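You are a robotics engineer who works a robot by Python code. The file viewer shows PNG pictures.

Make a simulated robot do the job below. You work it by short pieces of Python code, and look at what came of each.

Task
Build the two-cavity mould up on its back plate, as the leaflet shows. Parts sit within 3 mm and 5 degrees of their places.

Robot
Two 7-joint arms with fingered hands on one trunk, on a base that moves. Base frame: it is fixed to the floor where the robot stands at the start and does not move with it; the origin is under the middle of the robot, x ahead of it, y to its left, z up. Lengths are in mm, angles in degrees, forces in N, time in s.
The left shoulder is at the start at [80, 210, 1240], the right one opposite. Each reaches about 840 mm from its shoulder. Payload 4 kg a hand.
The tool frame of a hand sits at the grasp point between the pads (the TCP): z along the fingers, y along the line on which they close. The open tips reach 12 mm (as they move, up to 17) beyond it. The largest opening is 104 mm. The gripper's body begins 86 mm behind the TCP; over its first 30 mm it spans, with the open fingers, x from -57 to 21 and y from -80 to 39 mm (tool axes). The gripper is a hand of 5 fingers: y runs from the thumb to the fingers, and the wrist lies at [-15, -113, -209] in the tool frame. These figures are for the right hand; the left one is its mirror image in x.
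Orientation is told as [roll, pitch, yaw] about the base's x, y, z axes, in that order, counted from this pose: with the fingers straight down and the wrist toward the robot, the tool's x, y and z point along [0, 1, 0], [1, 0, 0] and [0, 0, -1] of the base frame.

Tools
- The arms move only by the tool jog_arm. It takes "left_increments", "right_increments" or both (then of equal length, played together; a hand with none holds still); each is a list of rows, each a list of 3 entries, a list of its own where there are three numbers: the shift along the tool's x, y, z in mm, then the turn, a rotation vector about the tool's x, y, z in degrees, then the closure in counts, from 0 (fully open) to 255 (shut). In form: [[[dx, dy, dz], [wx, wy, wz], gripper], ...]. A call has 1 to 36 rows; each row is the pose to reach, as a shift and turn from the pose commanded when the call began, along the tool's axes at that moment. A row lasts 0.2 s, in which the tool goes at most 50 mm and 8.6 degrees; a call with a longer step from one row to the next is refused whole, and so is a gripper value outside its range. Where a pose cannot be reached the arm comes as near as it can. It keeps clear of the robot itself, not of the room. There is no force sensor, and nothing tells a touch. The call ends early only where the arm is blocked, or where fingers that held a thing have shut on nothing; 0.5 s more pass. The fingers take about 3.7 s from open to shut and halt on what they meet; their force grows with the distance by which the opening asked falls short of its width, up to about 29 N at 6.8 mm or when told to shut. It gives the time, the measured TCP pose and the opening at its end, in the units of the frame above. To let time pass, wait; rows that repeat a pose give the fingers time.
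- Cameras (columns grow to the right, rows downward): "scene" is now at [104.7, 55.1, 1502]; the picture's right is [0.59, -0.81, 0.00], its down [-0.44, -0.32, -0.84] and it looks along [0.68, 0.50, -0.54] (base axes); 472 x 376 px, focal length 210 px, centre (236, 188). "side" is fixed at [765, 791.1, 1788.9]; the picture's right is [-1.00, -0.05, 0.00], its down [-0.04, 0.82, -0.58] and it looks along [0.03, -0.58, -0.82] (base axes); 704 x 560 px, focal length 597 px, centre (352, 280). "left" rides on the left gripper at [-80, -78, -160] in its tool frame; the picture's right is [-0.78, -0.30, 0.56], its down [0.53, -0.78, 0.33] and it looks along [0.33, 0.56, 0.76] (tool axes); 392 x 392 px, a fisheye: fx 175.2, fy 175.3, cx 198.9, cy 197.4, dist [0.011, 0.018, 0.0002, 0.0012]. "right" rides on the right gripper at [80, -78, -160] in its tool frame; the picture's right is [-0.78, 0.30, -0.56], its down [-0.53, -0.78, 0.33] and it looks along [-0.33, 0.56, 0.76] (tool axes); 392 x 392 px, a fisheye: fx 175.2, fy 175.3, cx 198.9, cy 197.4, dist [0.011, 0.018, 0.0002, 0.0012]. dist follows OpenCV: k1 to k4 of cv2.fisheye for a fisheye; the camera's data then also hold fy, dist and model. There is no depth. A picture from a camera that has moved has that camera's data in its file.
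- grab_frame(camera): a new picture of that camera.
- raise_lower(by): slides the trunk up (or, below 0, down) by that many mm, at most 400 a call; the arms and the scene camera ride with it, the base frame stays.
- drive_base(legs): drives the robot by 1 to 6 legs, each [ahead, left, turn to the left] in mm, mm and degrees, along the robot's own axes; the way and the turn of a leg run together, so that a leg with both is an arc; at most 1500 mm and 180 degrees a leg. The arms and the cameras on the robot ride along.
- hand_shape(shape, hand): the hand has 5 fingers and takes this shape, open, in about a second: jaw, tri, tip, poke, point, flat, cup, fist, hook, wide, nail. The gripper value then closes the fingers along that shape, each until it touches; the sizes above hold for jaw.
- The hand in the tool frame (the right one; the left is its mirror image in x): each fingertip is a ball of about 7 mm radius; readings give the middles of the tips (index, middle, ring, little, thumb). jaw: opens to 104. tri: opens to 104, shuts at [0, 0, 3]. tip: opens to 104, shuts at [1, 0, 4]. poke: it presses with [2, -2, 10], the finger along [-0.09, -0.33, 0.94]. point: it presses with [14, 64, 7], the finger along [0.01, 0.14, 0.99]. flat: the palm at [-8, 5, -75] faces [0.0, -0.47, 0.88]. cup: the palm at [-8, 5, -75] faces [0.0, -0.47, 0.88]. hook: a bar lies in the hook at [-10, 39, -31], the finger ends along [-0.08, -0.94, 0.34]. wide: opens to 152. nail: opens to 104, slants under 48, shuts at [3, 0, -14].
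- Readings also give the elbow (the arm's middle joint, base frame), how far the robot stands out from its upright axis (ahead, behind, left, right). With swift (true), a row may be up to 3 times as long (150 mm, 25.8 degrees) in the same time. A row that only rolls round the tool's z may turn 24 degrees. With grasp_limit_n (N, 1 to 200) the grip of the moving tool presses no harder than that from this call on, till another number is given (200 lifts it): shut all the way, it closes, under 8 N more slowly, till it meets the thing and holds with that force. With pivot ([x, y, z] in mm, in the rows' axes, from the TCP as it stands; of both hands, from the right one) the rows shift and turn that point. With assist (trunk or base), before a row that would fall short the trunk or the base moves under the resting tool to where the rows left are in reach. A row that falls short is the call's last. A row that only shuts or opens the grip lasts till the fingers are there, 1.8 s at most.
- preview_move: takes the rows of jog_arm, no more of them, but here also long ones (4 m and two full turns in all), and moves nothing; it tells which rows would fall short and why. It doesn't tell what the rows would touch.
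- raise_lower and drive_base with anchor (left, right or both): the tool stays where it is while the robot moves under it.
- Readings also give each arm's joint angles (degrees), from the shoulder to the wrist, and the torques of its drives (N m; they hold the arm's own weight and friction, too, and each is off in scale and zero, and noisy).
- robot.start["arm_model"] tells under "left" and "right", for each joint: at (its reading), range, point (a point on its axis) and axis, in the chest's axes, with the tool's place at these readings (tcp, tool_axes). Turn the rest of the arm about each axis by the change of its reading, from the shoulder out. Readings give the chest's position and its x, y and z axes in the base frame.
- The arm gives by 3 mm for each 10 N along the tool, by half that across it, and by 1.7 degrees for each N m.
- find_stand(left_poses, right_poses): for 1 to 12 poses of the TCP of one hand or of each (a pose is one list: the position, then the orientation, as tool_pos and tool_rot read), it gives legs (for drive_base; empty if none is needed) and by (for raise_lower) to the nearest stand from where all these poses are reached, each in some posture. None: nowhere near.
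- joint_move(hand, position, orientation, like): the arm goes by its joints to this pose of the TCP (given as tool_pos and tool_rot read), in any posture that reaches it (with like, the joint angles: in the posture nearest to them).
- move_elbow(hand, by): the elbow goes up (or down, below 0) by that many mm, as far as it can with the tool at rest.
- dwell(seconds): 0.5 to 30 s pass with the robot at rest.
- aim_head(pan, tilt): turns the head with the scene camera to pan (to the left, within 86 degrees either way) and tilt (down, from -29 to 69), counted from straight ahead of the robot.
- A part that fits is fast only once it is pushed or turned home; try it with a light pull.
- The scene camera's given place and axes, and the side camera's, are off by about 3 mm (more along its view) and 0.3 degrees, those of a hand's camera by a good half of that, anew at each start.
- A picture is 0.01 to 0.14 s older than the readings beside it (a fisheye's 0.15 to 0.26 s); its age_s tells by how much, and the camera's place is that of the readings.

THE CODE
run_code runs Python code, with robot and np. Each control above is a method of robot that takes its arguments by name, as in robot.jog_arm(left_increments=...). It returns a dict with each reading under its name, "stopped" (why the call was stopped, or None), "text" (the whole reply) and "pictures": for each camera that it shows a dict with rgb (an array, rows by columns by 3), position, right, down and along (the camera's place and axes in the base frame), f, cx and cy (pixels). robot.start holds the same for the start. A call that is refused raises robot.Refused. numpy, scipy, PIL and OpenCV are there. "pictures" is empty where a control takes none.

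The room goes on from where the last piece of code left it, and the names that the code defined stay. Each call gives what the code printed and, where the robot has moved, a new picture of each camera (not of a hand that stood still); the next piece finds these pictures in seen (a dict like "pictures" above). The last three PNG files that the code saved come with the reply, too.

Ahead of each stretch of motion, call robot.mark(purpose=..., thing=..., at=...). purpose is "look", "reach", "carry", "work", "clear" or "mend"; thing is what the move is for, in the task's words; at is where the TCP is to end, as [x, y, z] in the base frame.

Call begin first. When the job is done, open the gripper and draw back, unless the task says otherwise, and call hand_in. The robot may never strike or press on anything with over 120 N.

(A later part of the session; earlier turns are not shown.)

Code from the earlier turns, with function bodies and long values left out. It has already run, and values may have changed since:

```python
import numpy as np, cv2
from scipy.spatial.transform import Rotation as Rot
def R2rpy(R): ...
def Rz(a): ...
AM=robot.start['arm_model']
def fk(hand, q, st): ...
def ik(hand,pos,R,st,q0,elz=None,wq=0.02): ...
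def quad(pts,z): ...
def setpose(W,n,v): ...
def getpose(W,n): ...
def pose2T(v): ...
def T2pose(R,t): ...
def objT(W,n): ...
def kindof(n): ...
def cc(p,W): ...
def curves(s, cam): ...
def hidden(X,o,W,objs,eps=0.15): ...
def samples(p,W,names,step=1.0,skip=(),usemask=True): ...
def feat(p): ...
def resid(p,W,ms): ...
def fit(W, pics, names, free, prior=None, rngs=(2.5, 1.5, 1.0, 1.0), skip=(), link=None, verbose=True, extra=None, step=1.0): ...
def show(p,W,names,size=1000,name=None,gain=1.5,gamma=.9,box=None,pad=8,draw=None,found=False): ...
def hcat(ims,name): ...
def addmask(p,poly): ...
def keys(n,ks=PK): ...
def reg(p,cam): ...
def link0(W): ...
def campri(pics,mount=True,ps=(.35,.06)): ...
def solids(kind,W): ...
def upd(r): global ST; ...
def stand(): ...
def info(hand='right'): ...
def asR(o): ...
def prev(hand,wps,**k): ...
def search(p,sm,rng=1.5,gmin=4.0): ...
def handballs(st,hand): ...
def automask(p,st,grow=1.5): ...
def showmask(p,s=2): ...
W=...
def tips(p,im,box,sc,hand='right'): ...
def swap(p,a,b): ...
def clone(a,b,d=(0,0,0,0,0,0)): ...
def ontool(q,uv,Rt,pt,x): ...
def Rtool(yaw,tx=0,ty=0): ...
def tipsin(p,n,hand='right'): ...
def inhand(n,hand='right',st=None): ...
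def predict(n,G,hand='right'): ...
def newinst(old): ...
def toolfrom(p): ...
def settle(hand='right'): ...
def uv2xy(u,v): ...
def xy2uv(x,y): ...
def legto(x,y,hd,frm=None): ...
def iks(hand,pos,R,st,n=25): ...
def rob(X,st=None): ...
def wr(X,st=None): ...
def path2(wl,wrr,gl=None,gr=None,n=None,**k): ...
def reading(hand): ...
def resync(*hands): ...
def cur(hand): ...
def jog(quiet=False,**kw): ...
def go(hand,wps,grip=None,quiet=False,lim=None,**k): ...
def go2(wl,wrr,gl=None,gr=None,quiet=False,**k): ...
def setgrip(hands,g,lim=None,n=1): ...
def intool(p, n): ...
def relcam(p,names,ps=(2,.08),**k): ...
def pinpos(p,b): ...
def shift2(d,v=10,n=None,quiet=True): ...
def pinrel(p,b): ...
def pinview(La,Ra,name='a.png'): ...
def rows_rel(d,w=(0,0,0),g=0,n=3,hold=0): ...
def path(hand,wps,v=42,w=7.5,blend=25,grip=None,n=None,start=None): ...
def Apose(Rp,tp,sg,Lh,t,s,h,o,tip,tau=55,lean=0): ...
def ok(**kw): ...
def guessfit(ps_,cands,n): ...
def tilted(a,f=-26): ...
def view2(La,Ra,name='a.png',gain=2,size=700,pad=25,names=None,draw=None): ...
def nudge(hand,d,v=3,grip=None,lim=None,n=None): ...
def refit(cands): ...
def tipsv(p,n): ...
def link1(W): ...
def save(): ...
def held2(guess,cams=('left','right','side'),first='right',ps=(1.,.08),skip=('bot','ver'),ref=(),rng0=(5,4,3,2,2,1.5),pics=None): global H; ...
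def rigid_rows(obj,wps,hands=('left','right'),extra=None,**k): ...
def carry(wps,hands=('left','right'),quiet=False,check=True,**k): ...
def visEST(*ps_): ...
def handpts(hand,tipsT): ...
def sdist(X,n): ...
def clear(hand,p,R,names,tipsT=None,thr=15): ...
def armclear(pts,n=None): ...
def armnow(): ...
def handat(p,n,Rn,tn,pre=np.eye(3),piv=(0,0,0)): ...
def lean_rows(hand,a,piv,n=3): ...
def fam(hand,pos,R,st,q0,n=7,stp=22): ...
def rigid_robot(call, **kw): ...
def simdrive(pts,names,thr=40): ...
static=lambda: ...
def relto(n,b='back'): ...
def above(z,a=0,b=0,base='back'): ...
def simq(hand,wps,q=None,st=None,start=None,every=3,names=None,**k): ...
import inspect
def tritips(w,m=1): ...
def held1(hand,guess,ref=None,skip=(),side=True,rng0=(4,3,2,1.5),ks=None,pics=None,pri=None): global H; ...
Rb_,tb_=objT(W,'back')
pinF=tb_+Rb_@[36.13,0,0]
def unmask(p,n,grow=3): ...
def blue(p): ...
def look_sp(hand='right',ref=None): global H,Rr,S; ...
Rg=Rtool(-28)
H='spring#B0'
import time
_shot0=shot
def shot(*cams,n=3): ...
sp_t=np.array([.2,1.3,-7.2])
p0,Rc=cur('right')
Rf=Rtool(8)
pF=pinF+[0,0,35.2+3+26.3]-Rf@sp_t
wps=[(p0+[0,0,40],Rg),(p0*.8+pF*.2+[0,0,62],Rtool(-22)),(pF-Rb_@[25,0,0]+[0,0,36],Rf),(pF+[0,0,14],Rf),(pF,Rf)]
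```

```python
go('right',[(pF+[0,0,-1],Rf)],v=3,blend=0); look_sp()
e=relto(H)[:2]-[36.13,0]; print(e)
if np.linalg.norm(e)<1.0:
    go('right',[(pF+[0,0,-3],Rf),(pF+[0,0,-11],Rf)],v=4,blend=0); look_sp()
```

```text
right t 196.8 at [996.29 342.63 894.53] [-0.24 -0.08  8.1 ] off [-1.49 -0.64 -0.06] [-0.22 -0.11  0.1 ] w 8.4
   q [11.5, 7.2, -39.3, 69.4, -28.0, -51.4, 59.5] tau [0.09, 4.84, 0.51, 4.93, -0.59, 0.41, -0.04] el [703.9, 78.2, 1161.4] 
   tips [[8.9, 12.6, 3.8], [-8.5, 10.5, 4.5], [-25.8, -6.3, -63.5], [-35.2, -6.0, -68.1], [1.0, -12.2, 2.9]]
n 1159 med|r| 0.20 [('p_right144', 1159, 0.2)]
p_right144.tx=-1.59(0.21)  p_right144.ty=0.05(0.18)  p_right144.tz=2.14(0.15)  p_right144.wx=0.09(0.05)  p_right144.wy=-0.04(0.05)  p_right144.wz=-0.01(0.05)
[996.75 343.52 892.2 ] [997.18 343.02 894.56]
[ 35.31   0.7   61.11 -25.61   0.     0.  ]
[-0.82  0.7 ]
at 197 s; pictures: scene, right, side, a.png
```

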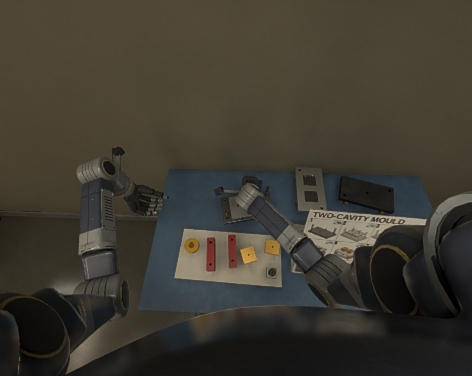

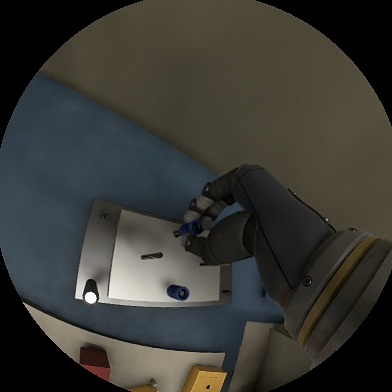

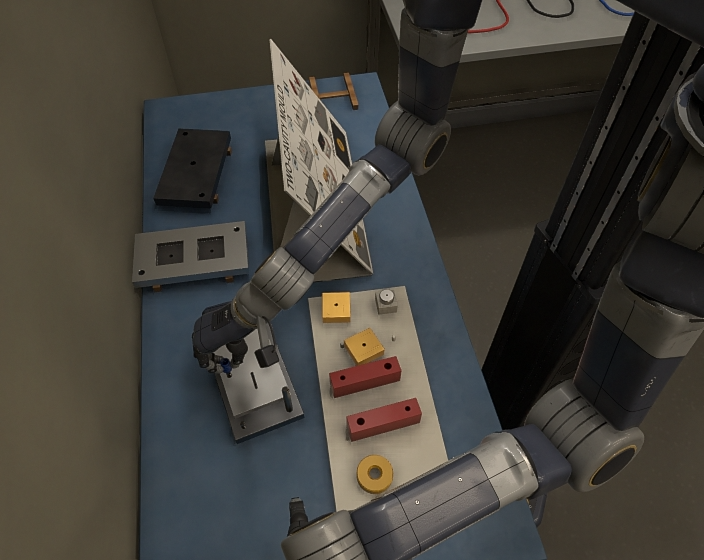

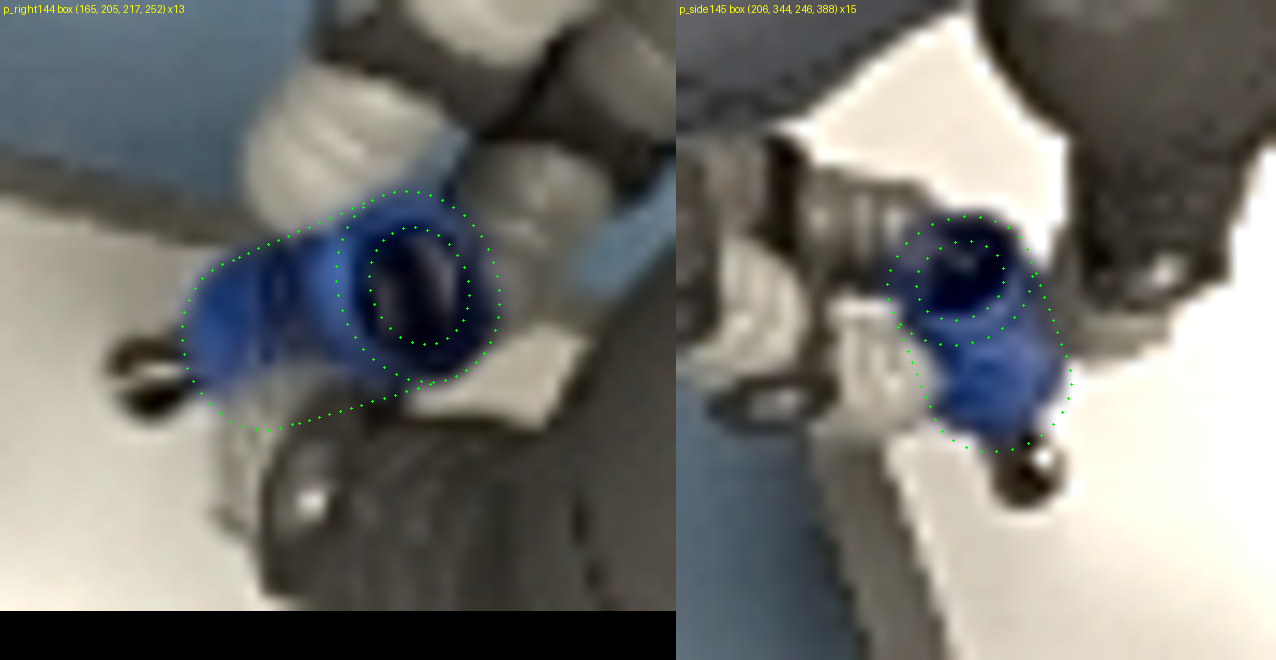

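```python
p0,Rc=cur('right'); p1=p0+Rb_@[.6,-.3,0]
go('right',[(p1+[0,0,-1],Rf),(p1+[0,0,-8],Rf)],v=3,blend=0); look_sp()
```

```text
right t 197.9 at [996.18 343.33 884.73] [-0.03  0.    8.12] off [-1.24 -0.18  0.53] [-0.03 -0.    0.12] w 8.5
   q [11.3, 7.6, -39.3, 67.3, -28.4, -49.9, 60.7] tau [-0.15, 5.6, 0.52, 4.58, -0.78, 0.19, 0.04] el [705.4, 76.4, 1165.8] 
   tips [[8.9, 12.6, 3.8], [-8.5, 10.5, 4.5], [-25.0, -4.9, -61.7], [-35.7, -7.0, -67.1], [1.0, -12.2, 2.9]]
n 1151 med|r| 0.20 [('p_right146', 1151, 0.2)]
p_right146.tx=1.12(0.20)  p_right146.ty=-0.27(0.17)  p_right146.tz=0.06(0.14)  p_right146.wx=0.04(0.05)  p_right146.wy=0.04(0.05)  p_right146.wz=-0.05(0.04)
[997.59 343.14 885.53] [996.92 343.44 884.41]
[ 35.91  -0.03  54.45 -25.61   0.     0.  ]
at 198 s; pictures: scene, right, side, a.png
```

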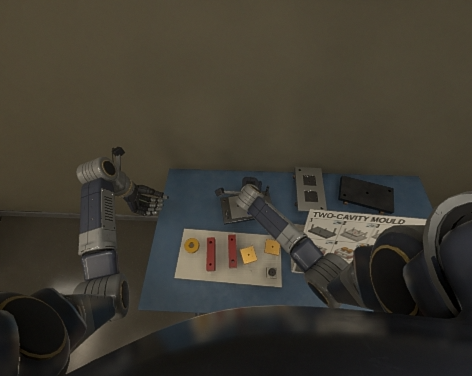

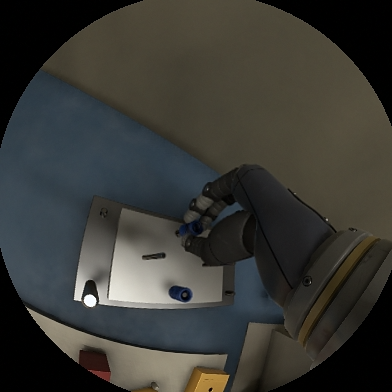

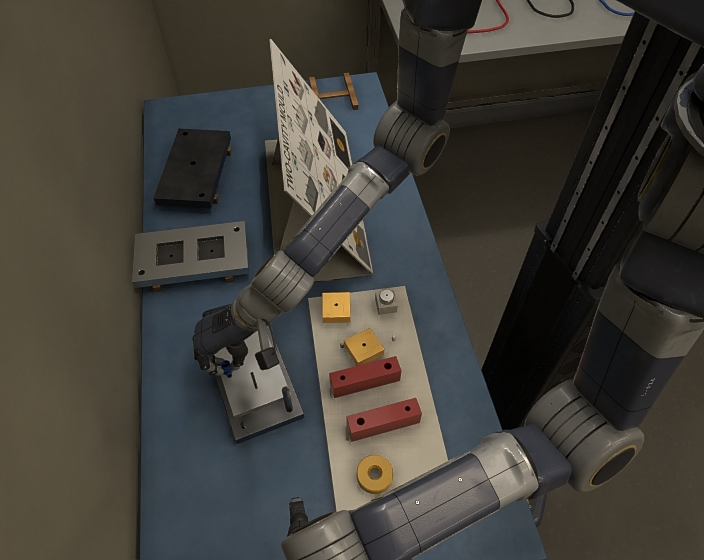

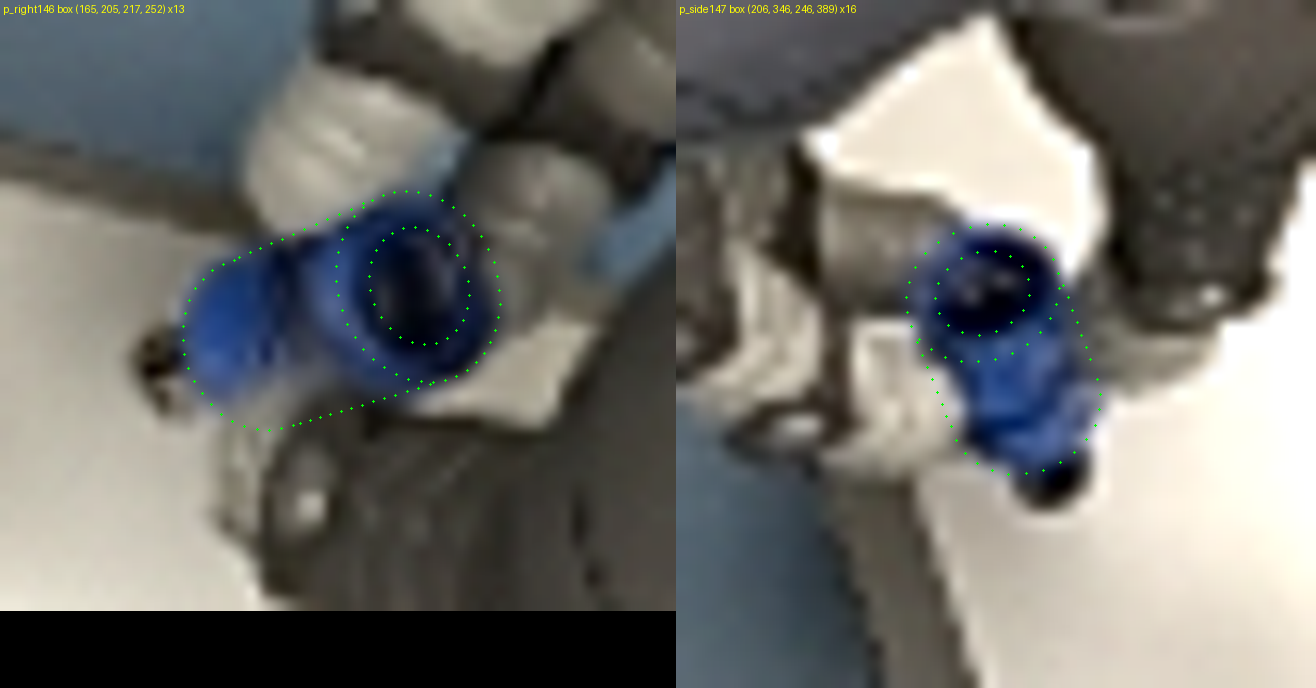

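```python
p0,Rc=cur('right')
go('right',[(p0+[.15,0.05,-15.7],Rf)],v=5,blend=0); look_sp()
SPF=H; H=None
robot.mark(purpose='clear',thing='second spring',at=(p0+[0,0,60]).round(1).tolist())
setgrip('right',190)
save()
```

```text
right t 199.4 at [996.44 343.06 870.72] [-0.09 -0.1   8.12] off [-1.3  -0.14  0.89] [-0.07 -0.11  0.12] w 9.3
   q [10.3, 8.6, -39.4, 63.4, -29.3, -47.6, 63.6] tau [-0.34, 5.36, 0.35, 3.53, -0.65, 0.02, 0.02] el [707.2, 79.7, 1164.6] 
   tips [[9.5, 11.7, 4.3], [-9.2, 10.7, 3.5], [-25.0, -4.9, -61.7], [-36.5, -6.9, -67.5], [0.4, -12.2, 3.1]]
n 1182 med|r| 0.22 [('p_right148', 1182, 0.22)]
p_right148.tx=-0.24(0.17)  p_right148.ty=-0.92(0.15)  p_right148.tz=1.71(0.12)  p_right148.wx=0.03(0.04)  p_right148.wy=-0.03(0.04)  p_right148.wz=-0.02(0.04)
[998.08 343.45 869.69] [997.22 343.14 870.19]
[ 36.47   0.04  38.61 -25.61   0.     0.  ]
right t 200.9 at [996.82 343.7  869.56] [-0.13  0.03  8.06] off [-1.27  0.25 -0.13] [-0.1   0.06  0.01] w 25.2
   q [10.3, 8.6, -39.4, 63.3, -29.4, -47.5, 63.7] tau [-0.5, 5.55, 0.13, 4.67, -0.64, 0.35, 0.05] el [707.2, 79.7, 1164.6] 
   tips [[8.6, 20.0, 4.6], [-9.3, 20.1, 3.0], [-24.8, -7.8, -57.1], [-35.9, -7.8, -62.4], [-0.5, -21.0, 2.4]]
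at 201 s; pictures: scene, right, side, a.png
```

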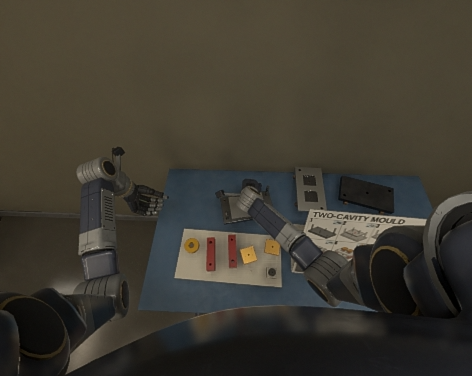

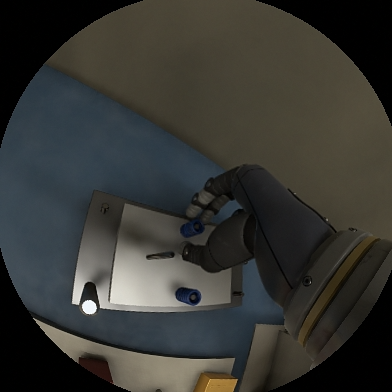

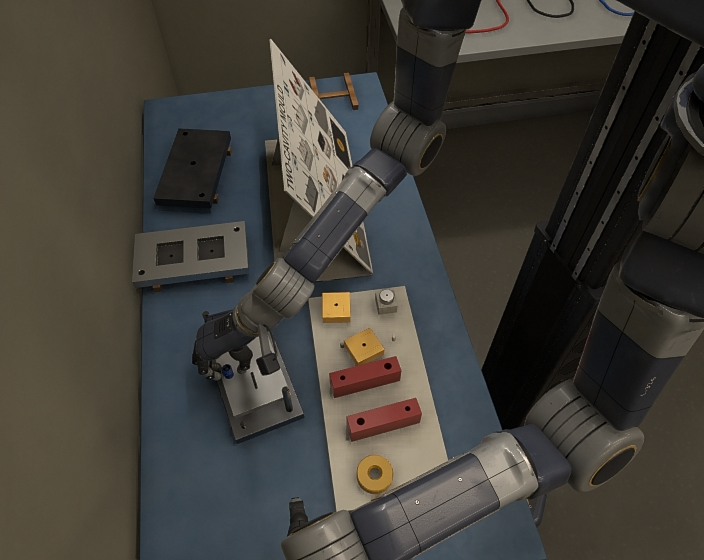

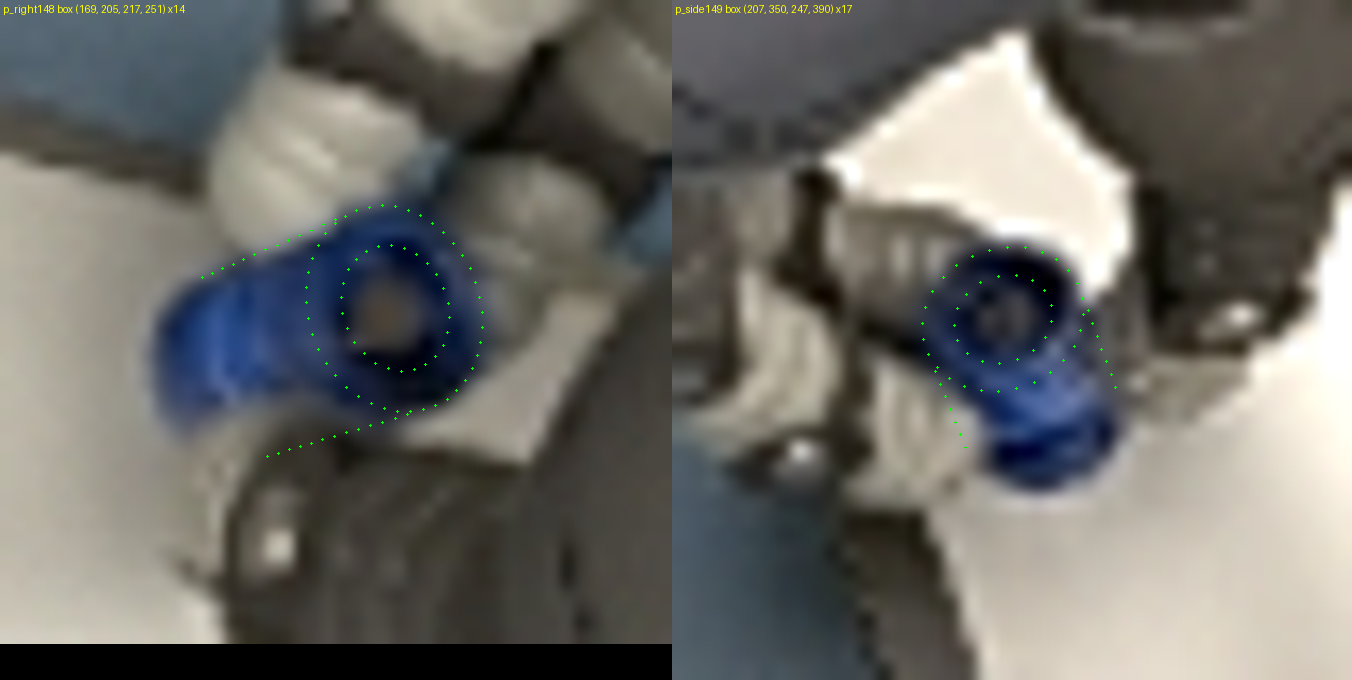

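```python
def riser_pose(n,yaw_off,depth=12,ox=-3,m=1):
    R,t=objT(W,n) if isinstance(n,str) else n
    yw=np.degrees(np.arctan2(R[1,0],R[0,0])); yw=(yw+90)%180-90
    Rt=Rtool(yw+yaw_off); return t-[0,0,depth]-Rt@[ox*m,0,0],Rt
tgtL=(Rb_,tb_+Rb_@[0,93,40]); tgtR=(Rb_,tb_+Rb_@[0,-93,40])
for dz in (0,-40,-70,-100):
    st=stand(); st=(st[0],st[1],st[2],st[3]+dz); print('dz',dz)
    q=np.array([30,10,-80,60,-20,-90,140.])
    for nm,n,up in (('pickB','riser#B0',0),('placeR up',tgtR,85),('placeR',tgtR,0),('pickA','riser#A0',0),('placeL up',tgtL,85),('placeL',tgtL,0)):
        p,R=riser_pose(n,-90); q_,e,pts=ik('right',p+[0,0,up],R,st,q); print('  R',nm,q_.round(0),round(e,1),pts[3].round(0),pts[5].round(0),armclear(pts))
print(fk('left',ST['left_joint angles'],stand())[2].round(0))
```

```text
dz 0
  R pickB [-53.  39. -47.  23.  27. -93. 171.] 0.0 [ 731.  259. 1219.] [ 683.  514. 1067.] 200
  R placeR up [  25.   28.  -68.   68.   -4. -103.  126.] 0.0 [ 815.   73. 1193.] [ 947.  341. 1161.] 64
  R placeR [ 15.  29. -67.  48.  -0. -87. 133.] 0.0 [ 819.   96. 1194.] [ 947.  341. 1076.] 48
  R pickA [ -25.   24.  -61.   49.   18. -100.  171.] 0.0 [ 767.  166. 1184.] [ 717.  439. 1067.] 117
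  R placeL up [ -21.   43.  -54.   40.   14. -103.  145.] 0.0 [ 828.  220. 1234.] [ 866.  509. 1161.] 135
  R placeL [-40.  49. -45.   2.  16. -78. 144.] 0.9 [ 785.  280. 1255.] [ 866.  508. 1076.] 202
dz -40
  R pickB [ -47.   35.  -43.   38.   20. -104.  172.] 0.0 [ 742.  237. 1167.] [ 683.  514. 1067.] 156
  R placeR up [  26.   29.  -68.   75.   -4. -110.  123.] 0.0 [ 819.   69. 1155.] [ 947.  341. 1161.] 40
  R placeR [ 21.  28. -68.  58.  -3. -95. 129.] 0.0 [ 815.   82. 1152.] [ 947.  341. 1076.] 26
  R pickA [ -20.   23.  -62.   60.   15. -109.  170.] 0.0 [ 770.  152. 1141.] [ 717.  439. 1067.] 91
  R placeL up [ -18.   43.  -54.   49.   14. -111.  144.] 0.0 [ 836.  212. 1195.] [ 866.  509. 1161.] 99
  R placeL [-28.  44. -52.  26.  16. -93. 146.] 0.0 [ 814.  239. 1198.] [ 866.  509. 1076.] 127
dz -70
  R pickB [ -44.   33.  -42.   47.   18. -110.  172.] 0.0 [ 746.  227. 1133.] [ 683.  514. 1067.] 135
  R placeR up [  27.   30.  -67.   80.   -3. -114.  121.] 0.0 [ 826.   68. 1128.] [ 947.  341. 1161.] 22
  R placeR [  23.   28.  -68.   65.   -3. -100.  127.] 0.0 [ 814.   75. 1122.] [ 947.  341. 1076.] 14
  R pickA [ -17.   22.  -63.   67.   14. -115.  170.] 0.0 [ 771.  146. 1110.] [ 717.  439. 1067.] 74
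  R placeL up [ -13.   47.  -64.   55.   23. -115.  148.] 0.0 [ 861.  209. 1183.] [ 866.  509. 1161.] 79
  R placeL [ -23.   43.  -54.   36.   15. -100.  146.] 0.0 [ 824.  225. 1165.] [ 866.  509. 1076.] 94
dz -100
  R pickB [ -42.   34.  -44.   52.   19. -115.  172.] 6.3 [ 754.  225. 1104.] [ 686.  515. 1063.] 118
  R placeR up [   1.   20.  -25.   84.  -29. -115.  102.] 0.1 [ 765.  118. 1074.] [ 947.  341. 1160.] 52
  R placeR [  25.   28.  -68.   71.   -4. -105.  125.] 0.0 [ 816.   71. 1093.] [ 947.  341. 1076.] 3
  R pickA [ -95.   19.   50.   73.  -37. -115.  141.] 0.1 [ 626.  152. 1073.] [ 717.  439. 1067.] 182
  R placeL up [  -8.   57.  -81.   59.   43. -115.  156.] 0.0 [ 901.  213. 1198.] [ 866.  509. 1161.] 85
  R placeL [ -20.   43.  -54.   44.   14. -106.  145.] 0.0 [ 831.  216. 1134.] [ 866.  509. 1076.] 70
[[ 499.  466. 1532.]
 [ 499.  466. 1462.]
 [ 514.  494. 1378.]
 [ 534.  552. 1176.]
 [ 616.  595. 1206.]
 [ 792.  697. 1228.]
 [ 798.  681. 1160.]]
at 201 s; pictures: none, as the robot has not moved
```

```python
def mg(hand,q):
    rg=np.array(AM[hand]['range']); return float(np.min(np.minimum(q-rg[:,0],rg[:,1]-q)))
print(AM['left']['range'])
for (u,v,hd,z) in ((560,112,25.8,1370),(640,112,13.7,1462),(620,112,0,1462),(600,112,-15,1462)):
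    st=(*uv2xy(u,v),hd,z); print(u,v,hd,z)
    for off in (-90,90):
      for nm,n,up in (('pickB','riser#B0',0),('placeR up',tgtR,85),('placeR',tgtR,0),('pickA','riser#A0',0),('placeL up',tgtL,85),('placeL',tgtL,0)):
        p,R=riser_pose(n,off,m=-1); o=iks('left',p+[0,0,up],R,st,n=10)
        print('  L',off,nm,*( [round(o[0][0]),o[0][1].round(0),o[0][2][3].round(0),o[0][2][5].round(0)] if o else ['none']))
```

```text
[[-107.0, 107.0], [-66.0, 124.0], [-147.0, 147.0], [2.0, 147.0], [-164.0, 164.0], [-115.0, 115.0], [-172.0, 172.0]]
560 112 25.8 1370
  L -90 pickB 39 [-52. -16.  31.  96.  45. -76. -83.] [ 407.  500. 1086.] [ 706.  522. 1067.]
  L -90 placeR up 48 [-12.  62. -86.  50.  89. -43. -38.] [ 751.  548. 1230.] [ 968.  352. 1160.]
  L -90 placeR 30 [-23.  51. -65.  32.  82. -42. -56.] [ 724.  497. 1174.] [ 968.  352. 1076.]
  L -90 pickA 45 [-47.  -8.  14.  92.  37. -70. -72.] [ 441.  483. 1076.] [ 740.  446. 1067.]
  L -90 placeL up 43 [  20.   35.  -62.   77. -120.   72.  125.] [ 601.  598. 1120.] [ 888.  519. 1160.]
  L -90 placeL 37 [-35.  23.  26.  63.  27. -78. -85.] [ 598.  442. 1088.] [ 888.  519. 1075.]
  L 90 pickB 18 [ -14.   64. -129.   81. -107.   87.   13.] [ 764.  538. 1250.] [ 756.  299. 1067.]
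  L 90 placeR up none
  L 90 placeR none
  L 90 pickA 20 [ -26.   58. -113.   65. -109.   95.    6.] [ 757.  482. 1217.] [ 789.  224. 1067.]
  L 90 placeL up 10 [ -23.   77. -119.   46.   89.  -95.  162.] [ 792.  498. 1313.] [ 964.  304. 1160.]
  L 90 placeL 25 [-60.  63. 110.  27.  53.  79. -48.] [ 713.  300. 1240.] [ 964.  304. 1075.]
640 112 13.7 1462
  L -90 pickB 35 [  -2.  -31.    4.   88.   45.  -63. -110.] [ 456.  448. 1216.] [ 706.  522. 1067.]
  L -90 placeR up 65 [  9.  32. -76.  67.  50. -44. -30.] [ 759.  562. 1206.] [ 968.  352. 1160.]
  L -90 placeR 45 [-19.  22. -29.  47.  45. -40. -58.] [ 719.  486. 1177.] [ 968.  352. 1075.]
  L -90 pickA 40 [-26. -26.  -3.  85.  43. -46. -84.] [ 479.  516. 1201.] [ 740.  446. 1067.]
  L -90 placeL up 41 [-58.  -4.  48.  88.  39. -74. -75.] [ 588.  498. 1164.] [ 888.  519. 1160.]
  L -90 placeL 49 [-58.  -1.  51.  70.  41. -63. -88.] [ 603.  484. 1163.] [ 888.  519. 1075.]
  L 90 pickB 14 [ 65. -52. -37.  74. -96. -55. 130.] [ 563.  244. 1291.] [ 756.  299. 1067.]
  L 90 placeR up none
  L 90 placeR none
  L 90 pickA 30 [ -25.   43. -117.   59. -113.   85.   20.] [ 834.  459. 1249.] [ 789.  224. 1067.]
  L 90 placeL up 29 [-78.  62. 118.  63.  68.  70. -58.] [ 726.  234. 1330.] [ 964.  304. 1160.]
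  L 90 placeL 30 [ -13.   49. -112.   42. -113.   85.   -6.] [ 856.  504. 1273.] [ 964.  304. 1075.]
620 112 0 1462
  L -90 pickB 28 [ -13.  -38.   13.   88.   58.  -52. -106.] [ 460.  506. 1239.] [ 706.  522. 1067.]
  L -90 placeR up 67 [ 35.  24. -80.  76.  44. -48. -33.] [ 745.  551. 1188.] [ 968.  352. 1160.]
  L -90 placeR 54 [-29.  13.  12.  56.  34. -47. -66.] [ 696.  440. 1166.] [ 968.  352. 1075.]
  L -90 pickA 34 [ -8. -32.  -2.  88.  46. -47. -91.] [ 484.  492. 1218.] [ 740.  446. 1067.]
  L -90 placeL up 43 [-39. -12.  42.  93.  44. -72. -76.] [ 588.  505. 1172.] [ 888.  519. 1160.]
  L -90 placeL 53 [-35.  -8.  40.  74.  46. -62. -89.] [ 604.  488. 1167.] [ 888.  519. 1075.]
  L 90 pickB 28 [ 45. -38. -43.  78. -64. -76. 134.] [ 509.  338. 1234.] [ 756.  299. 1067.]
  L 90 placeR up 11 [ -48.   60.   96.   13. -106.  -92.  153.] [ 817.  260. 1313.] [1045.  137. 1161.]
  L 90 placeR none
  L 90 pickA 30 [ 60. -36. -64.  66. -66. -84. 142.] [ 550.  317. 1224.] [ 789.  224. 1067.]
  L 90 placeL up 3 [104. -50. -72.  72. -90. -78. 116.] [ 696.  234. 1276.] [ 964.  304. 1160.]
  L 90 placeL 27 [-67.  26.  72.  53. 123.  88. -47.] [ 689.  343. 1190.] [ 964.  304. 1075.]
600 112 -15 1462
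  L -90 pickB 28 [  26.  -38.   17.   88. -128.   68.   55.] [ 496.  388. 1236.] [ 706.  522. 1067.]
  L -90 placeR up 53 [ 20.   2. -22.  84.  31. -62. -56.] [ 681.  440. 1162.] [ 968.  352. 1160.]
  L -90 placeR 63 [-24.   5.  25.  65.  35. -50. -69.] [ 689.  422. 1162.] [ 969.  352. 1075.]
  L -90 pickA 29 [  24.  -37.    1.   89.   47.  -56. -110.] [ 494.  402. 1235.] [ 740.  446. 1067.]
  L -90 placeL up 38 [-41. -28.  50.  96.  57. -63. -72.] [ 592.  549. 1203.] [ 888.  519. 1160.]
  L -90 placeL 51 [-24. -15.  44.  77.  53. -61. -92.] [ 608.  481. 1177.] [ 888.  519. 1075.]
  L 90 pickB 23 [ 56. -43. -31.  83. -65. -68. 131.] [ 520.  299. 1253.] [ 756.  299. 1067.]
  L 90 placeR up 19 [-47.  49.  75.  39. 103.  96. -39.] [ 777.  226. 1263.] [1045.  137. 1160.]
  L 90 placeR none
  L 90 pickA 18 [ 38. -20. -58.  73. 144.  97. -26.] [ 579.  405. 1184.] [ 789.  224. 1067.]
  L 90 placeL up 26 [-74.  36. 104.  81. 109.  89. -67.] [ 674.  255. 1221.] [ 964.  304. 1160.]
  L 90 placeL 40 [-64.  35. 107.  62. -76. -75. 123.] [ 704.  257. 1219.] [ 964.  304. 1075.]
at 201 s; pictures: none, as the robot has not moved
```

```python
def Bpose(c,phi,sg,tau=45,s=9,o=6,th=20,yw=0,tip=(0,22,4),half=60):
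    R=Rtool(phi+sg*90+yw,tau)
    return np.array(c)+Rz(phi)@[o,sg*(half-s),-th-6]-R@np.array(tip,float),R
cF=tb_+[0,0,60]; cU=tb_+[0,0,115]; c0=objT(W,'cav#0')[1]
def distinct(o,k=3):
    out=[]
    for a in o:
        if all(np.abs(a[1][4:]-b[1][4:]).max()>110 for b in out): out.append(a)
    return out[:k]
def rep(st,c,phi,tau=45,n=14):
    for h,sg in (('left',1),('right',-1)):
        p,R=Bpose(c,phi,sg,tau); o=distinct(iks(h,p,R,st,n=n))
        if not o: print('   ',h,'none')
        for a in o: print('   ',h,round(a[0]),a[1].round(0),'el',np.round(xy2uv(*a[2][3][:2])),a[2][3][2].round(0),'wr',np.round(xy2uv(*a[2][5][:2])),a[2][5][2].round(0),'leaf',armclear(a[2]))
print('pick'); rep((*uv2xy(630,-187),12,1462),c0,11.8)
for (u,v,hd) in ((620,112,-5),(600,112,-20)):
    print('cw',u,v,hd); rep((*uv2xy(u,v),hd,1462),cF,-64.4); print('   up'); rep((*uv2xy(u,v),hd,1462),cU,-64.4)
for (u,v,hd) in ((600,-100,55),(600,50,50)):
    print('ccw',u,v,hd); rep((*uv2xy(u,v),hd,1462),cF,115.6); print('   up'); rep((*uv2xy(u,v),hd,1462),cU,115.6)
```

```text
pick
    left 36 [  13.   46. -101.   38. -105.   46.  -58.] el [929.  84.] 1259.0 wr [1101.  -81.] 1077.0 leaf 111
    left 36 [-28.  29.  35.  38.  -9. -63.  91.] el [825. -54.] 1192.0 wr [1101.  -81.] 1077.0 leaf 23
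    left 0 [ -28.   61.  147.   38.   73.   36. -111.] el [ 948. -121.] 1332.0 wr [1101.  -81.] 1077.0 leaf 112
    right 34 [-41.  39.  75.  36. -36. -58.  84.] el [ 834. -267.] 1225.0 wr [1094. -293.] 1077.0 leaf 41
    right 34 [   8.   45.  -95.   36. -109.   48.  -56.] el [ 912. -456.] 1252.0 wr [1094. -293.] 1077.0 leaf 85
    right 0 [-34.  32.  45.  36. 164.  62. -88.] el [ 820. -308.] 1200.0 wr [1094. -293.] 1077.0 leaf 25
cw 620 112 -5
    left 49 [ 30.  44. -93.  52.  60. -66.  61.] el [967. 345.] 1249.0 wr [1118.  121.] 1119.0 leaf 252
    left 7 [ -36.   30.   58.   52.  157.   79. -159.] el [831. 162.] 1197.0 wr [1118.  120.] 1119.0 leaf 204
    left 0 [  12.   69. -147.   52.  -56.   37. -121.] el [1050.  265.] 1374.0 wr [1119.  121.] 1119.0 leaf 252
    right 19 [  -3.   38.  -99.   66. -145.   61.   56.] el [ 806. -182.] 1229.0 wr [911.  77.] 1119.0 leaf 59
    right 13 [-94.  54. 120.  66. 121.  45. -24.] el [675. 134.] 1296.0 wr [911.  77.] 1119.0 leaf 123
    right 10 [ -74.   13.   28.   66.   -9.  -70. -162.] el [651. -66.] 1166.0 wr [911.  77.] 1119.0 leaf 105
   up
    left 45 [  35.   52. -100.   64.   66.  -70.   68.] el [988. 369.] 1281.0 wr [1119.  121.] 1174.0 leaf 263
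    left 39 [  35.   45.  -89.   64. -125.   76. -116.] el [960. 365.] 1249.0 wr [1118.  120.] 1174.0 leaf 263
    left 36 [-48.  47.  93.  64. -50. -79.   6.] el [834.  74.] 1260.0 wr [1118.  121.] 1174.0 leaf 185
    right 29 [  -2.   51. -109.   77. -135.   64.   66.] el [ 851. -199.] 1278.0 wr [911.  77.] 1174.0 leaf 95
    right 18 [ -33.   12.  -24.   77.    1.  -81. -154.] el [ 675. -109.] 1165.0 wr [911.  77.] 1174.0 leaf 107
    right 13 [ 78. -53. -69.  77. -52. -58. 159.] el [637. 131.] 1286.0 wr [911.  77.] 1174.0 leaf 142
cw 600 112 -20
    left 33 [ 42.  18. -42.  62.  18. -82.  40.] el [862. 267.] 1173.0 wr [1119.  121.] 1119.0 leaf 244
    left 13 [  44.   64. -134.   62.  -86.   43. -112.] el [1053.  307.] 1345.0 wr [1118.  120.] 1119.0 leaf 252
    right 18 [ -41.   29.  -39.   49.   15.  -65. -154.] el [ 682. -103.] 1191.0 wr [911.  77.] 1119.0 leaf 95
    right 14 [-93.  49. 100.  49. 120.  50. -15.] el [652. 100.] 1270.0 wr [911.  77.] 1119.0 leaf 123
    right 12 [-88.  60. 123.  49. -81. -40. 160.] el [693. 117.] 1321.0 wr [911.  77.] 1119.0 leaf 124
   up
    left 31 [ 63.  34. -84.  73.  41. -84.  57.] el [918. 341.] 1213.0 wr [1118.  121.] 1174.0 leaf 263
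    left 18 [-23.  69. 129.  73. -80. -56. -15.] el [928.  -5.] 1369.0 wr [1118.  121.] 1174.0 leaf 216
    left 1 [-11.  80. 146.  73.  79.  41. 165.] el [986.  23.] 1425.0 wr [1118.  121.] 1174.0 leaf 250
    right 36 [ -22.   44.  -84.   61.   41.  -68. -136.] el [ 751. -167.] 1245.0 wr [911.  77.] 1174.0 leaf 101
    right 30 [ -27.   64. -117.   61. -111.   51.   57.] el [ 821. -157.] 1340.0 wr [911.  77.] 1174.0 leaf 123
    right 10 [ 81. -52. -82.  61. -56. -60. 162.] el [633. 118.] 1280.0 wr [911.  77.] 1174.0 leaf 142
ccw 600 -100 55
    left 41 [ -16.   52. -106.   51.   58.  -51. -125.] el [730. 231.] 1281.0 wr [915.  59.] 1119.0 leaf 106
    left 40 [ -16.   51. -105.   51. -124.   52.   55.] el [726. 231.] 1277.0 wr [915.  59.] 1119.0 leaf 106
    left 25 [-82.  52. 108.  51. 116.  47. -13.] el [693. -60.] 1283.0 wr [915.  59.] 1119.0 leaf 99
    right 32 [ 19.  50. -90.  34.  72. -63.  48.] el [1021. -136.] 1271.0 wr [1122.  103.] 1119.0 leaf 153
    right 32 [-24.  49.  86.  34. -60. -67.  12.] el [877.   9.] 1265.0 wr [1122.  103.] 1119.0 leaf 144
    right 32 [  19.   48.  -81.   34. -116.   66. -133.] el [1010. -139.] 1258.0 wr [1122.  103.] 1119.0 leaf 141
   up
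    left 45 [ -10.   54. -102.   63.   53.  -61. -123.] el [720. 257.] 1290.0 wr [915.  59.] 1174.0 leaf 126
    left 22 [  -9.   43.  -84.   63. -142.   69.   48.] el [682. 237.] 1241.0 wr [915.  59.] 1174.0 leaf 126
    left 16 [ 91. -50. -84.  63. 127.  61. -13.] el [662. -73.] 1270.0 wr [915.  59.] 1174.0 leaf 121
    right 46 [  26.   59. -101.   48.   79.  -66.   56.] el [1054. -157.] 1309.0 wr [1122.  103.] 1174.0 leaf 197
    right 37 [-30.  62. 110.  48. -79. -66.   3.] el [869.  56.] 1329.0 wr [1122.  103.] 1174.0 leaf 205
    right 34 [  24.   64. -113.   48.  -88.   61. -124.] el [1066. -143.] 1338.0 wr [1122.  103.] 1174.0 leaf 214
ccw 600 50 50
    left 39 [ -47.   35.  -46.   41.   19.  -64. -125.] el [703. 252.] 1210.0 wr [915.  59.] 1119.0 leaf 106
    left 35 [ -39.   48.  -89.   41. -129.   56.   68.] el [764. 277.] 1261.0 wr [915.  59.] 1119.0 leaf 106
    left 14 [-84.  64. 133.  41.  71.  35.  18.] el [714.  53.] 1343.0 wr [915.  59.] 1119.0 leaf 106
    right 46 [-31.  45.  99.  57. -55. -69. -14.] el [854. 134.] 1252.0 wr [1122.  103.] 1119.0 leaf 198
    right 14 [  37.   64. -133.   57.  -84.   46. -131.] el [1065.  -89.] 1343.0 wr [1122.  103.] 1119.0 leaf 207
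    right 8 [-30.  47. 103.  57. 121.  67. 164.] el [861. 141.] 1262.0 wr [1122.  103.] 1119.0 leaf 204
   up
    left 42 [ -36.   40.  -65.   54.   29.  -73. -118.] el [726. 287.] 1227.0 wr [915.  59.] 1174.0 leaf 126
    left 41 [ -34.   60. -106.   54. -117.   58.   77.] el [801. 299.] 1316.0 wr [915.  59.] 1174.0 leaf 126
    left 14 [-93.  68. 123.  54.  89.  44.   9.] el [682.  22.] 1360.0 wr [915.  59.] 1174.0 leaf 126
    right 36 [ 54.  44. -92.  69.  52. -79.  45.] el [ 981. -153.] 1245.0 wr [1122.  103.] 1174.0 leaf 120
    right 27 [-29.  64. 120.  69. -77. -62. -25.] el [887. 186.] 1341.0 wr [1122.  103.] 1174.0 leaf 247
    right 22 [  44.   68. -125.   68.  -93.   55. -125.] el [1067. -126.] 1361.0 wr [1122.  103.] 1174.0 leaf 224
at 201 s; pictures: none, as the robot has not moved
```

```python
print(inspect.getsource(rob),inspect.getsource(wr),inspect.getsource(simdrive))
st=stand(); p0,Rc=cur('right')
pl=p0+[0,0,130]; Rl=Rtool(0,5)
ql,_,_=ik('right',pl,Rl,st,np.array(ST['right_joint angles']))
Rk=Rtool(25.8-90,45); pk=np.array([st[0],st[1],0])+Rz(25.8)@[480,-75,1000]
qk,e,pts=ik('right',pk,Rk,st,np.array([10,60,-110,65,-110,60,-50.])); print(pk,qk.round(0),e,pts[3].round(0),pts[5].round(0))
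def simjoint(hand,q0,q1,st,n=11,thr=30):
    for s in np.linspace(0,1,n):
        p,R,pts=fk(hand,q0+(q1-q0)*s,st); hp=handpts(hand,ST[hand+'_fingertips']); X=hp[:,:3]@R.T+p
        um=max(xy2uv(*x[:2])[0]+r for x,r in zip(X,hp[:,3]))
        print(round(s,1),p.round(0),R2rpy(R).round(0),'el',pts[3].round(0),'leaf',armclear(pts),'umax',round(um),clear(hand,p,R,static(),thr=thr))
simjoint('right',ql,qk,st)
```

```text
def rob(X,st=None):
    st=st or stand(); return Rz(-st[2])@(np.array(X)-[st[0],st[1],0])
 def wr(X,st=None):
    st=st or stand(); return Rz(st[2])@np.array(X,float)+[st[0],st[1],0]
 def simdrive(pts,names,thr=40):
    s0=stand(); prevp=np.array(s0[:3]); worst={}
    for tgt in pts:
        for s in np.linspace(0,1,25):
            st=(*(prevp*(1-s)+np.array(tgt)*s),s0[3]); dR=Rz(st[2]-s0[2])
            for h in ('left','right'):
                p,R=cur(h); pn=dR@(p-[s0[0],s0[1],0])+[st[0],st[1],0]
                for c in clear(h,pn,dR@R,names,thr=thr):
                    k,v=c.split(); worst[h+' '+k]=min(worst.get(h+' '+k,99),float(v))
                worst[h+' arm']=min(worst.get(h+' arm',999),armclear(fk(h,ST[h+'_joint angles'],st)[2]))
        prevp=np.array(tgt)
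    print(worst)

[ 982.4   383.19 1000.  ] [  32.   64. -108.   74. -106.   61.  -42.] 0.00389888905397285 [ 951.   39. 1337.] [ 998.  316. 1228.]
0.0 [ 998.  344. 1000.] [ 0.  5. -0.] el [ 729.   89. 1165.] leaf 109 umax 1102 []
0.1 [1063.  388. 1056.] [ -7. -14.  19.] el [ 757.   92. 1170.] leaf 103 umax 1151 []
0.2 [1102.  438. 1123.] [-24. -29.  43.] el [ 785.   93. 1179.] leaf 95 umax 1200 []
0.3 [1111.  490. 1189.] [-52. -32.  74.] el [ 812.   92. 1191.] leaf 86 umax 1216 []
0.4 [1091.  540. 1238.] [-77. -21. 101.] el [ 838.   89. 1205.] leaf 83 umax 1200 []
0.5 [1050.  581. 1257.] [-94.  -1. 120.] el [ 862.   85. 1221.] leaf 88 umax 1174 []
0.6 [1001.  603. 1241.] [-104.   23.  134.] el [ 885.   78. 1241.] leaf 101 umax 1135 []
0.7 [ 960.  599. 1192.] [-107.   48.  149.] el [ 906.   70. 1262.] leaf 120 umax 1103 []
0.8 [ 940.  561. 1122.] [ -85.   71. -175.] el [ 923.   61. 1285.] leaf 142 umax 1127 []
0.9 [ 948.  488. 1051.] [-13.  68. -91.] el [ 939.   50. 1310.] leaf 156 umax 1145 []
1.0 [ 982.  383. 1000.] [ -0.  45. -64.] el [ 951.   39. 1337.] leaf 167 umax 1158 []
at 201 s; pictures: none, as the robot has not moved
```

```python
st2=(*uv2xy(600,100),-3,1462.3)
qL=np.array(ST['left_joint angles']); p,R=riser_pose('riser#B0',-90,m=-1)
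for qg in ([0,-25,10,95,-130,75,80.],[-10,-30,10,95,50,-70,-100.]):
    q1,e,pts=ik('left',p+[0,0,70],R,st2,np.array(qg)); print(q1.round(0),e)
    simjoint('left',qL,q1,st2,n=7)
    q=q1
    for nm,n,up in (('pickB','riser#B0',0),('placeR up',tgtR,85),('placeR',tgtR,0),('pickA','riser#A0',0),('placeL up',tgtL,85),('placeL',tgtL,0)):
        pp_,RR_=riser_pose(n,-90,m=-1); q,e,pts=ik('left',pp_+[0,0,up],RR_,st2,q); print('  L',nm,q.round(0),round(e,1),pts[3].round(0),pts[5].round(0),armclear(pts))
for (u,v,hd,z) in ((590,20,42,1440),(580,-20,48,1430)):
    print('ccw',u,v,hd); rep((*uv2xy(u,v),hd,z),cF,115.6)
```

```text
[   5.  -41.   16.  104. -128.   70.   74.] 0.0033297121363530173
0.0 [1022.  411. 1010.] [-0. 52. 83.] el [ 723.  503. 1177.] leaf 350 umax 1216 []
0.2 [1079.  474.  980.] [-24.  27.  72.] el [ 681.  470. 1165.] leaf 322 umax 1192 []
0.3 [1100.  529. 1007.] [-34.  -3.  64.] el [ 633.  444. 1163.] leaf 307 umax 1219 []
0.5 [1091.  524. 1050.] [-29. -30.  44.] el [ 582.  427. 1171.] leaf 306 umax 1209 []
0.7 [1043.  458. 1050.] [ -4. -42.   1.] el [ 531.  420. 1188.] leaf 321 umax 1151 []
0.8 [925. 394. 988.] [ 13. -25. -42.] el [ 483.  422. 1214.] leaf 352 umax 1036 []
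1.0 [728. 409. 928.] [ -0.   0. -71.] el [ 441.  434. 1248.] leaf 397 umax 864 []
  L pickB [   4.  -34.   16.   87. -127.   63.   65.] 0.0 [ 466.  436. 1226.] [ 706.  522. 1067.] 388
  L placeR up [ -16.   10.    3.   76. -150.   63.  123.] 0.0 [ 679.  434. 1164.] [ 968.  352. 1160.] 198
  L placeR [ -16.   12.    4.   57. -144.   49.  111.] 0.0 [ 692.  430. 1165.] [ 968.  352. 1075.] 187
  L pickA [ -18.  -32.    7.   88. -129.   45.   91.] 0.0 [ 487.  505. 1218.] [ 740.  446. 1067.] 306
  L placeL up [  -7.   -7.   24.   91. -140.   79.   96.] 0.0 [ 596.  447. 1167.] [ 888.  519. 1160.] 345
  L placeL [  -7.   -4.   25.   72. -138.   67.   85.] 0.0 [ 611.  444. 1165.] [ 888.  519. 1075.] 336
[  -3.  -42.   18.  104.   54.  -66. -103.] 0.0028230843146927922
0.0 [1022.  411. 1010.] [-0. 52. 83.] el [ 723.  503. 1177.] leaf 350 umax 1216 []
0.2 [ 972.  343. 1001.] [-28.  55.  33.] el [ 680.  468. 1165.] leaf 317 umax 1145 []
0.3 [915. 306. 989.] [-46.  42.  -3.] el [ 631.  443. 1163.] leaf 298 umax 1066 []
0.5 [859. 296. 972.] [-46.  25. -22.] el [ 577.  430. 1172.] leaf 294 umax 1012 []
0.7 [807. 311. 951.] [-36.   9. -36.] el [ 525.  430. 1190.] leaf 310 umax 960 []
0.8 [762. 349. 933.] [-20.  -0. -52.] el [ 476.  441. 1218.] leaf 347 umax 912 []
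1.0 [728. 409. 928.] [ -0.   0. -71.] el [ 435.  462. 1254.] leaf 397 umax 864 []
  L pickB [  -4.  -36.   17.   87.   57.  -59. -112.] 0.0 [ 461.  461. 1230.] [ 706.  522. 1067.] 388
  L placeR up [-19.  10.   7.  76.  30. -63. -58.] 0.0 [ 679.  431. 1164.] [ 968.  352. 1160.] 198
  L placeR [-19.  12.   8.  57.  36. -49. -69.] 0.0 [ 692.  426. 1166.] [ 968.  352. 1075.] 187
  L pickA [-20. -32.   7.  88.  51. -44. -88.] 0.0 [ 488.  511. 1219.] [ 740.  446. 1067.] 306
  L placeL up [ -9.  -7.  26.  91.  40. -79. -84.] 0.0 [ 596.  448. 1167.] [ 888.  519. 1160.] 345
  L placeL [ -9.  -4.  26.  72.  42. -67. -95.] 0.0 [ 611.  445. 1165.] [ 888.  519. 1075.] 336
ccw 590 20 42
    left 45 [ -20.   51. -102.   56.   52.  -58. -104.] el [794. 297.] 1257.0 wr [915.  59.] 1119.0 leaf 106
    left 15 [-92.  38.  76.  56. 138.  64.  18.] el [626.  74.] 1201.0 wr [915.  59.] 1119.0 leaf 106
    left 1 [ -28.   29.  -51.   56. -163.   71.   55.] el [698. 260.] 1173.0 wr [915.  59.] 1119.0 leaf 106
    right 45 [ 25.  52. -98.  47.  71. -66.  44.] el [1001. -134.] 1259.0 wr [1122.  103.] 1119.0 leaf 138
    right 41 [-33.  45.  81.  47. -51. -74.  -2.] el [844.  69.] 1227.0 wr [1122.  103.] 1119.0 leaf 155
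ccw 580 -20 48
    left 50 [ -20.   51.  -97.   54.   51.  -60. -115.] el [749. 277.] 1243.0 wr [915.  59.] 1119.0 leaf 106
    left 33 [ -20.   49.  -94.   54. -131.   61.   64.] el [744. 277.] 1237.0 wr [915.  59.] 1119.0 leaf 106
    left 20 [-87.  57. 108.  54. 110.  50.  -1.] el [668. -16.] 1273.0 wr [915.  59.] 1119.0 leaf 104
    right 44 [-30.  52.  94.  46. -63. -71.  -2.] el [852.  75.] 1248.0 wr [1122.  103.] 1119.0 leaf 167
    right 42 [ 28.  47. -81.  46.  58. -73.  43.] el [ 983. -143.] 1223.0 wr [1122.  103.] 1119.0 leaf 102
    right 37 [  28.   50.  -88.   46. -117.   71. -135.] el [ 994. -143.] 1235.0 wr [1122.  103.] 1119.0 leaf 118
at 201 s; pictures: none, as the robot has not moved
```

```python
st=stand(); p0,Rc=cur('right')
pk=wr([470,-170,1020]); Rk=Rtool(25.8-80,45)
wpsR=[(p0+[0,0,60],Rc),(p0+[0,-3,110],Rtool(-5,8)),(pk,Rk)]
qk=simq('right',wpsR,every=2)
def umax(hand,p,R):
    hp=handpts(hand,ST[hand+'_fingertips']); X=hp[:,:3]@R.T+p; return round(max(xy2uv(*x[:2])[0]+r for x,r in zip(X,hp[:,3])))
print([umax('right',p0+Rc@rw[0],Rc@Rot.from_rotvec(rw[1],degrees=True).as_matrix()) for rw in path('right',wpsR)])
for s in np.linspace(0,1,6):
    sx=tuple(np.array(st)*(1-s)+np.array(st2)*s); p,R,pts=fk('right',qk,sx); print(s,np.round(xy2uv(*p[:2])),armclear(pts),umax('right',p,R),clear('right',p,R,static(),thr=60))
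pB,RB=riser_pose('riser#B0',-90,m=-1)
pL=wr(rob(pB+[0,0,85],st2)); RL=Rz(st[2]-st2[2])@RB
q1,e,pts=ik('left',pL,RL,st,np.array([-10,-38,16,104,-128,70,74.])); print(pL,R2rpy(RL),q1.round(0)); simjoint('left',qL,q1,st,n=7)
fam('left',pL,RL,st,q1)
```

```text
0 [ 12.   7. -39.  68. -28. -50.  59.] 0.0 el [ 706.   82. 1162.] wr [ 887.  313. 1099.] leaf 87 ['spring#137[0]-index 8.6']
2 [ 11.  10. -38.  80. -21. -68.  57.] 0.0 el [ 718.   86. 1163.] wr [ 900.  324. 1174.] leaf 100 []
4 [  9.  15. -34.  82. -13. -82.  62.] 0.0 el [ 743.   95. 1167.] wr [ 930.  326. 1212.] leaf 97 []
6 [ 11.  17. -29.  82.  -5. -88.  67.] 0.0 el [ 755.   98. 1170.] wr [ 963.  308. 1228.] leaf 89 []
8 [ 12.  20. -24.  81.   3. -93.  72.] 0.0 el [ 766.  100. 1173.] wr [ 995.  283. 1240.] leaf 82 []
10 [ 14.  22. -19.  79.   9. -98.  77.] 0.0 el [ 774.  101. 1176.] wr [1024.  254. 1246.] leaf 77 []
12 [  15.   23.  -15.   78.   14. -101.   81.] 0.0 el [ 780.  101. 1178.] wr [1042.  230. 1248.] leaf 74 []
[1095, 1096, 1101, 1106, 1110, 1114, 1116, 1117, 1133, 1147, 1160, 1170, 1174]
0.0 [1055.   45.] 74 1174 []
0.2 [1054.   -7.] 74 1170 []
0.4 [1048.  -58.] 77 1160 []
0.6000000000000001 [1037. -107.] 81 1144 []
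0.8 [1021. -154.] 85 1122 []
1.0 [1001. -198.] 91 1096 ['leaf#1[0]-palm 36.8']
[583.64 472.31 943.03] [  0.     0.   -42.53] [  -3.  -44.   18.  107. -126.   67.   79.]
0.0 [ 840.  615. 1010.] [ -0.  52. 112.] el [ 534.  552. 1176.] leaf 512 umax 1052 []
0.2 [863. 686. 980.] [-24.  28. 101.] el [ 513.  500. 1164.] leaf 482 umax 1028 []
0.3 [ 858.  738. 1006.] [-35.  -0.  92.] el [ 480.  453. 1162.] leaf 463 umax 1026 []
0.5 [ 853.  726. 1051.] [-32. -28.  74.] el [ 439.  416. 1172.] leaf 459 umax 1022 []
0.7 [ 839.  645. 1057.] [-10. -41.  33.] el [ 392.  390. 1192.] leaf 470 umax 993 []
0.8 [ 763.  536. 1002.] [  9. -27. -12.] el [ 343.  377. 1221.] leaf 495 umax 903 []
1.0 [584. 472. 943.] [ -0.  -0. -43.] el [ 297.  377. 1258.] leaf 534 umax 743 []
-6 1 0.0 [ -80.  -65.   14.  107. -129.    8.  142.] el [ 333.  693. 1355.] wr [ 510.  560. 1152.] leaf 534
-5 2 0.0 [ -75.  -64.   16.  107. -117.   13.  126.] el [ 312.  672. 1348.] wr [ 510.  560. 1152.] leaf 534
-4 5 0.0 [ -64.  -61.   18.  107. -112.   22.  113.] el [ 283.  632. 1335.] wr [ 510.  560. 1152.] leaf 534
-3 9 0.0 [ -51.  -57.   20.  107. -112.   33.  103.] el [ 258.  570. 1315.] wr [ 510.  560. 1152.] leaf 534
-2 13 0.0 [ -35.  -53.   21.  107. -115.   46.   94.] el [ 252.  501. 1294.] wr [ 510.  560. 1152.] leaf 534
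-1 18 0.0 [ -20.  -48.   21.  107. -120.   57.   87.] el [ 266.  434. 1275.] wr [ 510.  560. 1152.] leaf 534
0 22 0.0 [  -3.  -44.   18.  107. -126.   67.   79.] el [ 297.  377. 1258.] wr [ 510.  560. 1152.] leaf 534
1 26 0.0 [  13.  -40.   15.  107. -132.   76.   71.] el [ 339.  331. 1246.] wr [ 510.  560. 1152.] leaf 526
2 25 0.0 [  30.  -38.   10.  107. -139.   84.   64.] el [ 389.  299. 1238.] wr [ 510.  560. 1152.] leaf 497
3 18 0.0 [  47.  -37.    4.  107. -146.   90.   55.] el [ 442.  279. 1234.] wr [ 510.  560. 1152.] leaf 445
4 10 0.0 [  64.  -37.   -2.  107. -154.   95.   47.] el [ 496.  271. 1233.] wr [ 510.  560. 1152.] leaf 397
5 2 0.0 [  80.  -38.   -8.  107. -162.   99.   37.] el [ 551.  274. 1237.] wr [ 510.  560. 1152.] leaf 354
6 0 0.0 [  83.  -38.   -9.  107. -164.  100.   36.] el [ 561.  276. 1237.] wr [ 510.  560. 1152.] leaf 347
at 201 s; pictures: none, as the robot has not moved
```

```python
st2=(*uv2xy(605,100),1.5,1462.3)
pk=wr([470,-180,1030]); wpsR=[(p0+[0,0,60],Rc),(p0+[0,-3,110],Rtool(-5,8)),(pk,Rk)]
robot.mark(purpose='clear',thing='second spring',at=pk.round(1).tolist())
go('right',wpsR); armnow()
robot.mark(purpose='reach',thing='riser',at=pB.round(1).tolist())
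pL=wr(rob(pB+[0,0,75],st2)); RL=Rz(st[2]-st2[2])@RB
r=upd(robot.joint_move(hand='left',position=pL.tolist(),orientation=R2rpy(RL).tolist(),like=[-15,-38,18,104,-125,62,85]))
print(r['stopped']); resync('left'); print(cur('left')[0],ST['left_joint angles'],stand())
print([ (k,v) for k,v in ST.items() if 'stand' in k])
simdrive([st2[:3]],static(),thr=50)
```

```text
right t 204.0 at [1019.31  282.84 1029.28] [ -0.2   44.98 -54.25] off [ 0.21 -1.46 -0.72] [-0.1   0.1   0.09] w 25.1
   q [16.9, 23.6, -15.7, 78.8, 14.4, -103.0, 80.6] tau [-0.47, 8.82, 0.18, 4.23, -0.01, -0.2, -0.02] el [782.6, 95.0, 1180.1] 
   tips [[8.6, 20.0, 4.6], [-9.3, 20.1, 3.0], [-24.6, -6.7, -55.8], [-35.9, -7.8, -62.4], [-0.5, -21.0, 2.4]]
left arm-leaflet 511; right arm-leaflet 76; 
None
[597.24 463.66 933.19] [-15.9, -42.0, 19.1, 104.8, -124.9, 62.8, 83.7] (517.6, 241.8, 25.8, 1462.4)
[('stands out', [512.0, 270.0, 339.0, 294.0])]
{'left arm': 399, 'right arm': 76}
at 208 s; pictures: scene, right, left, side
```

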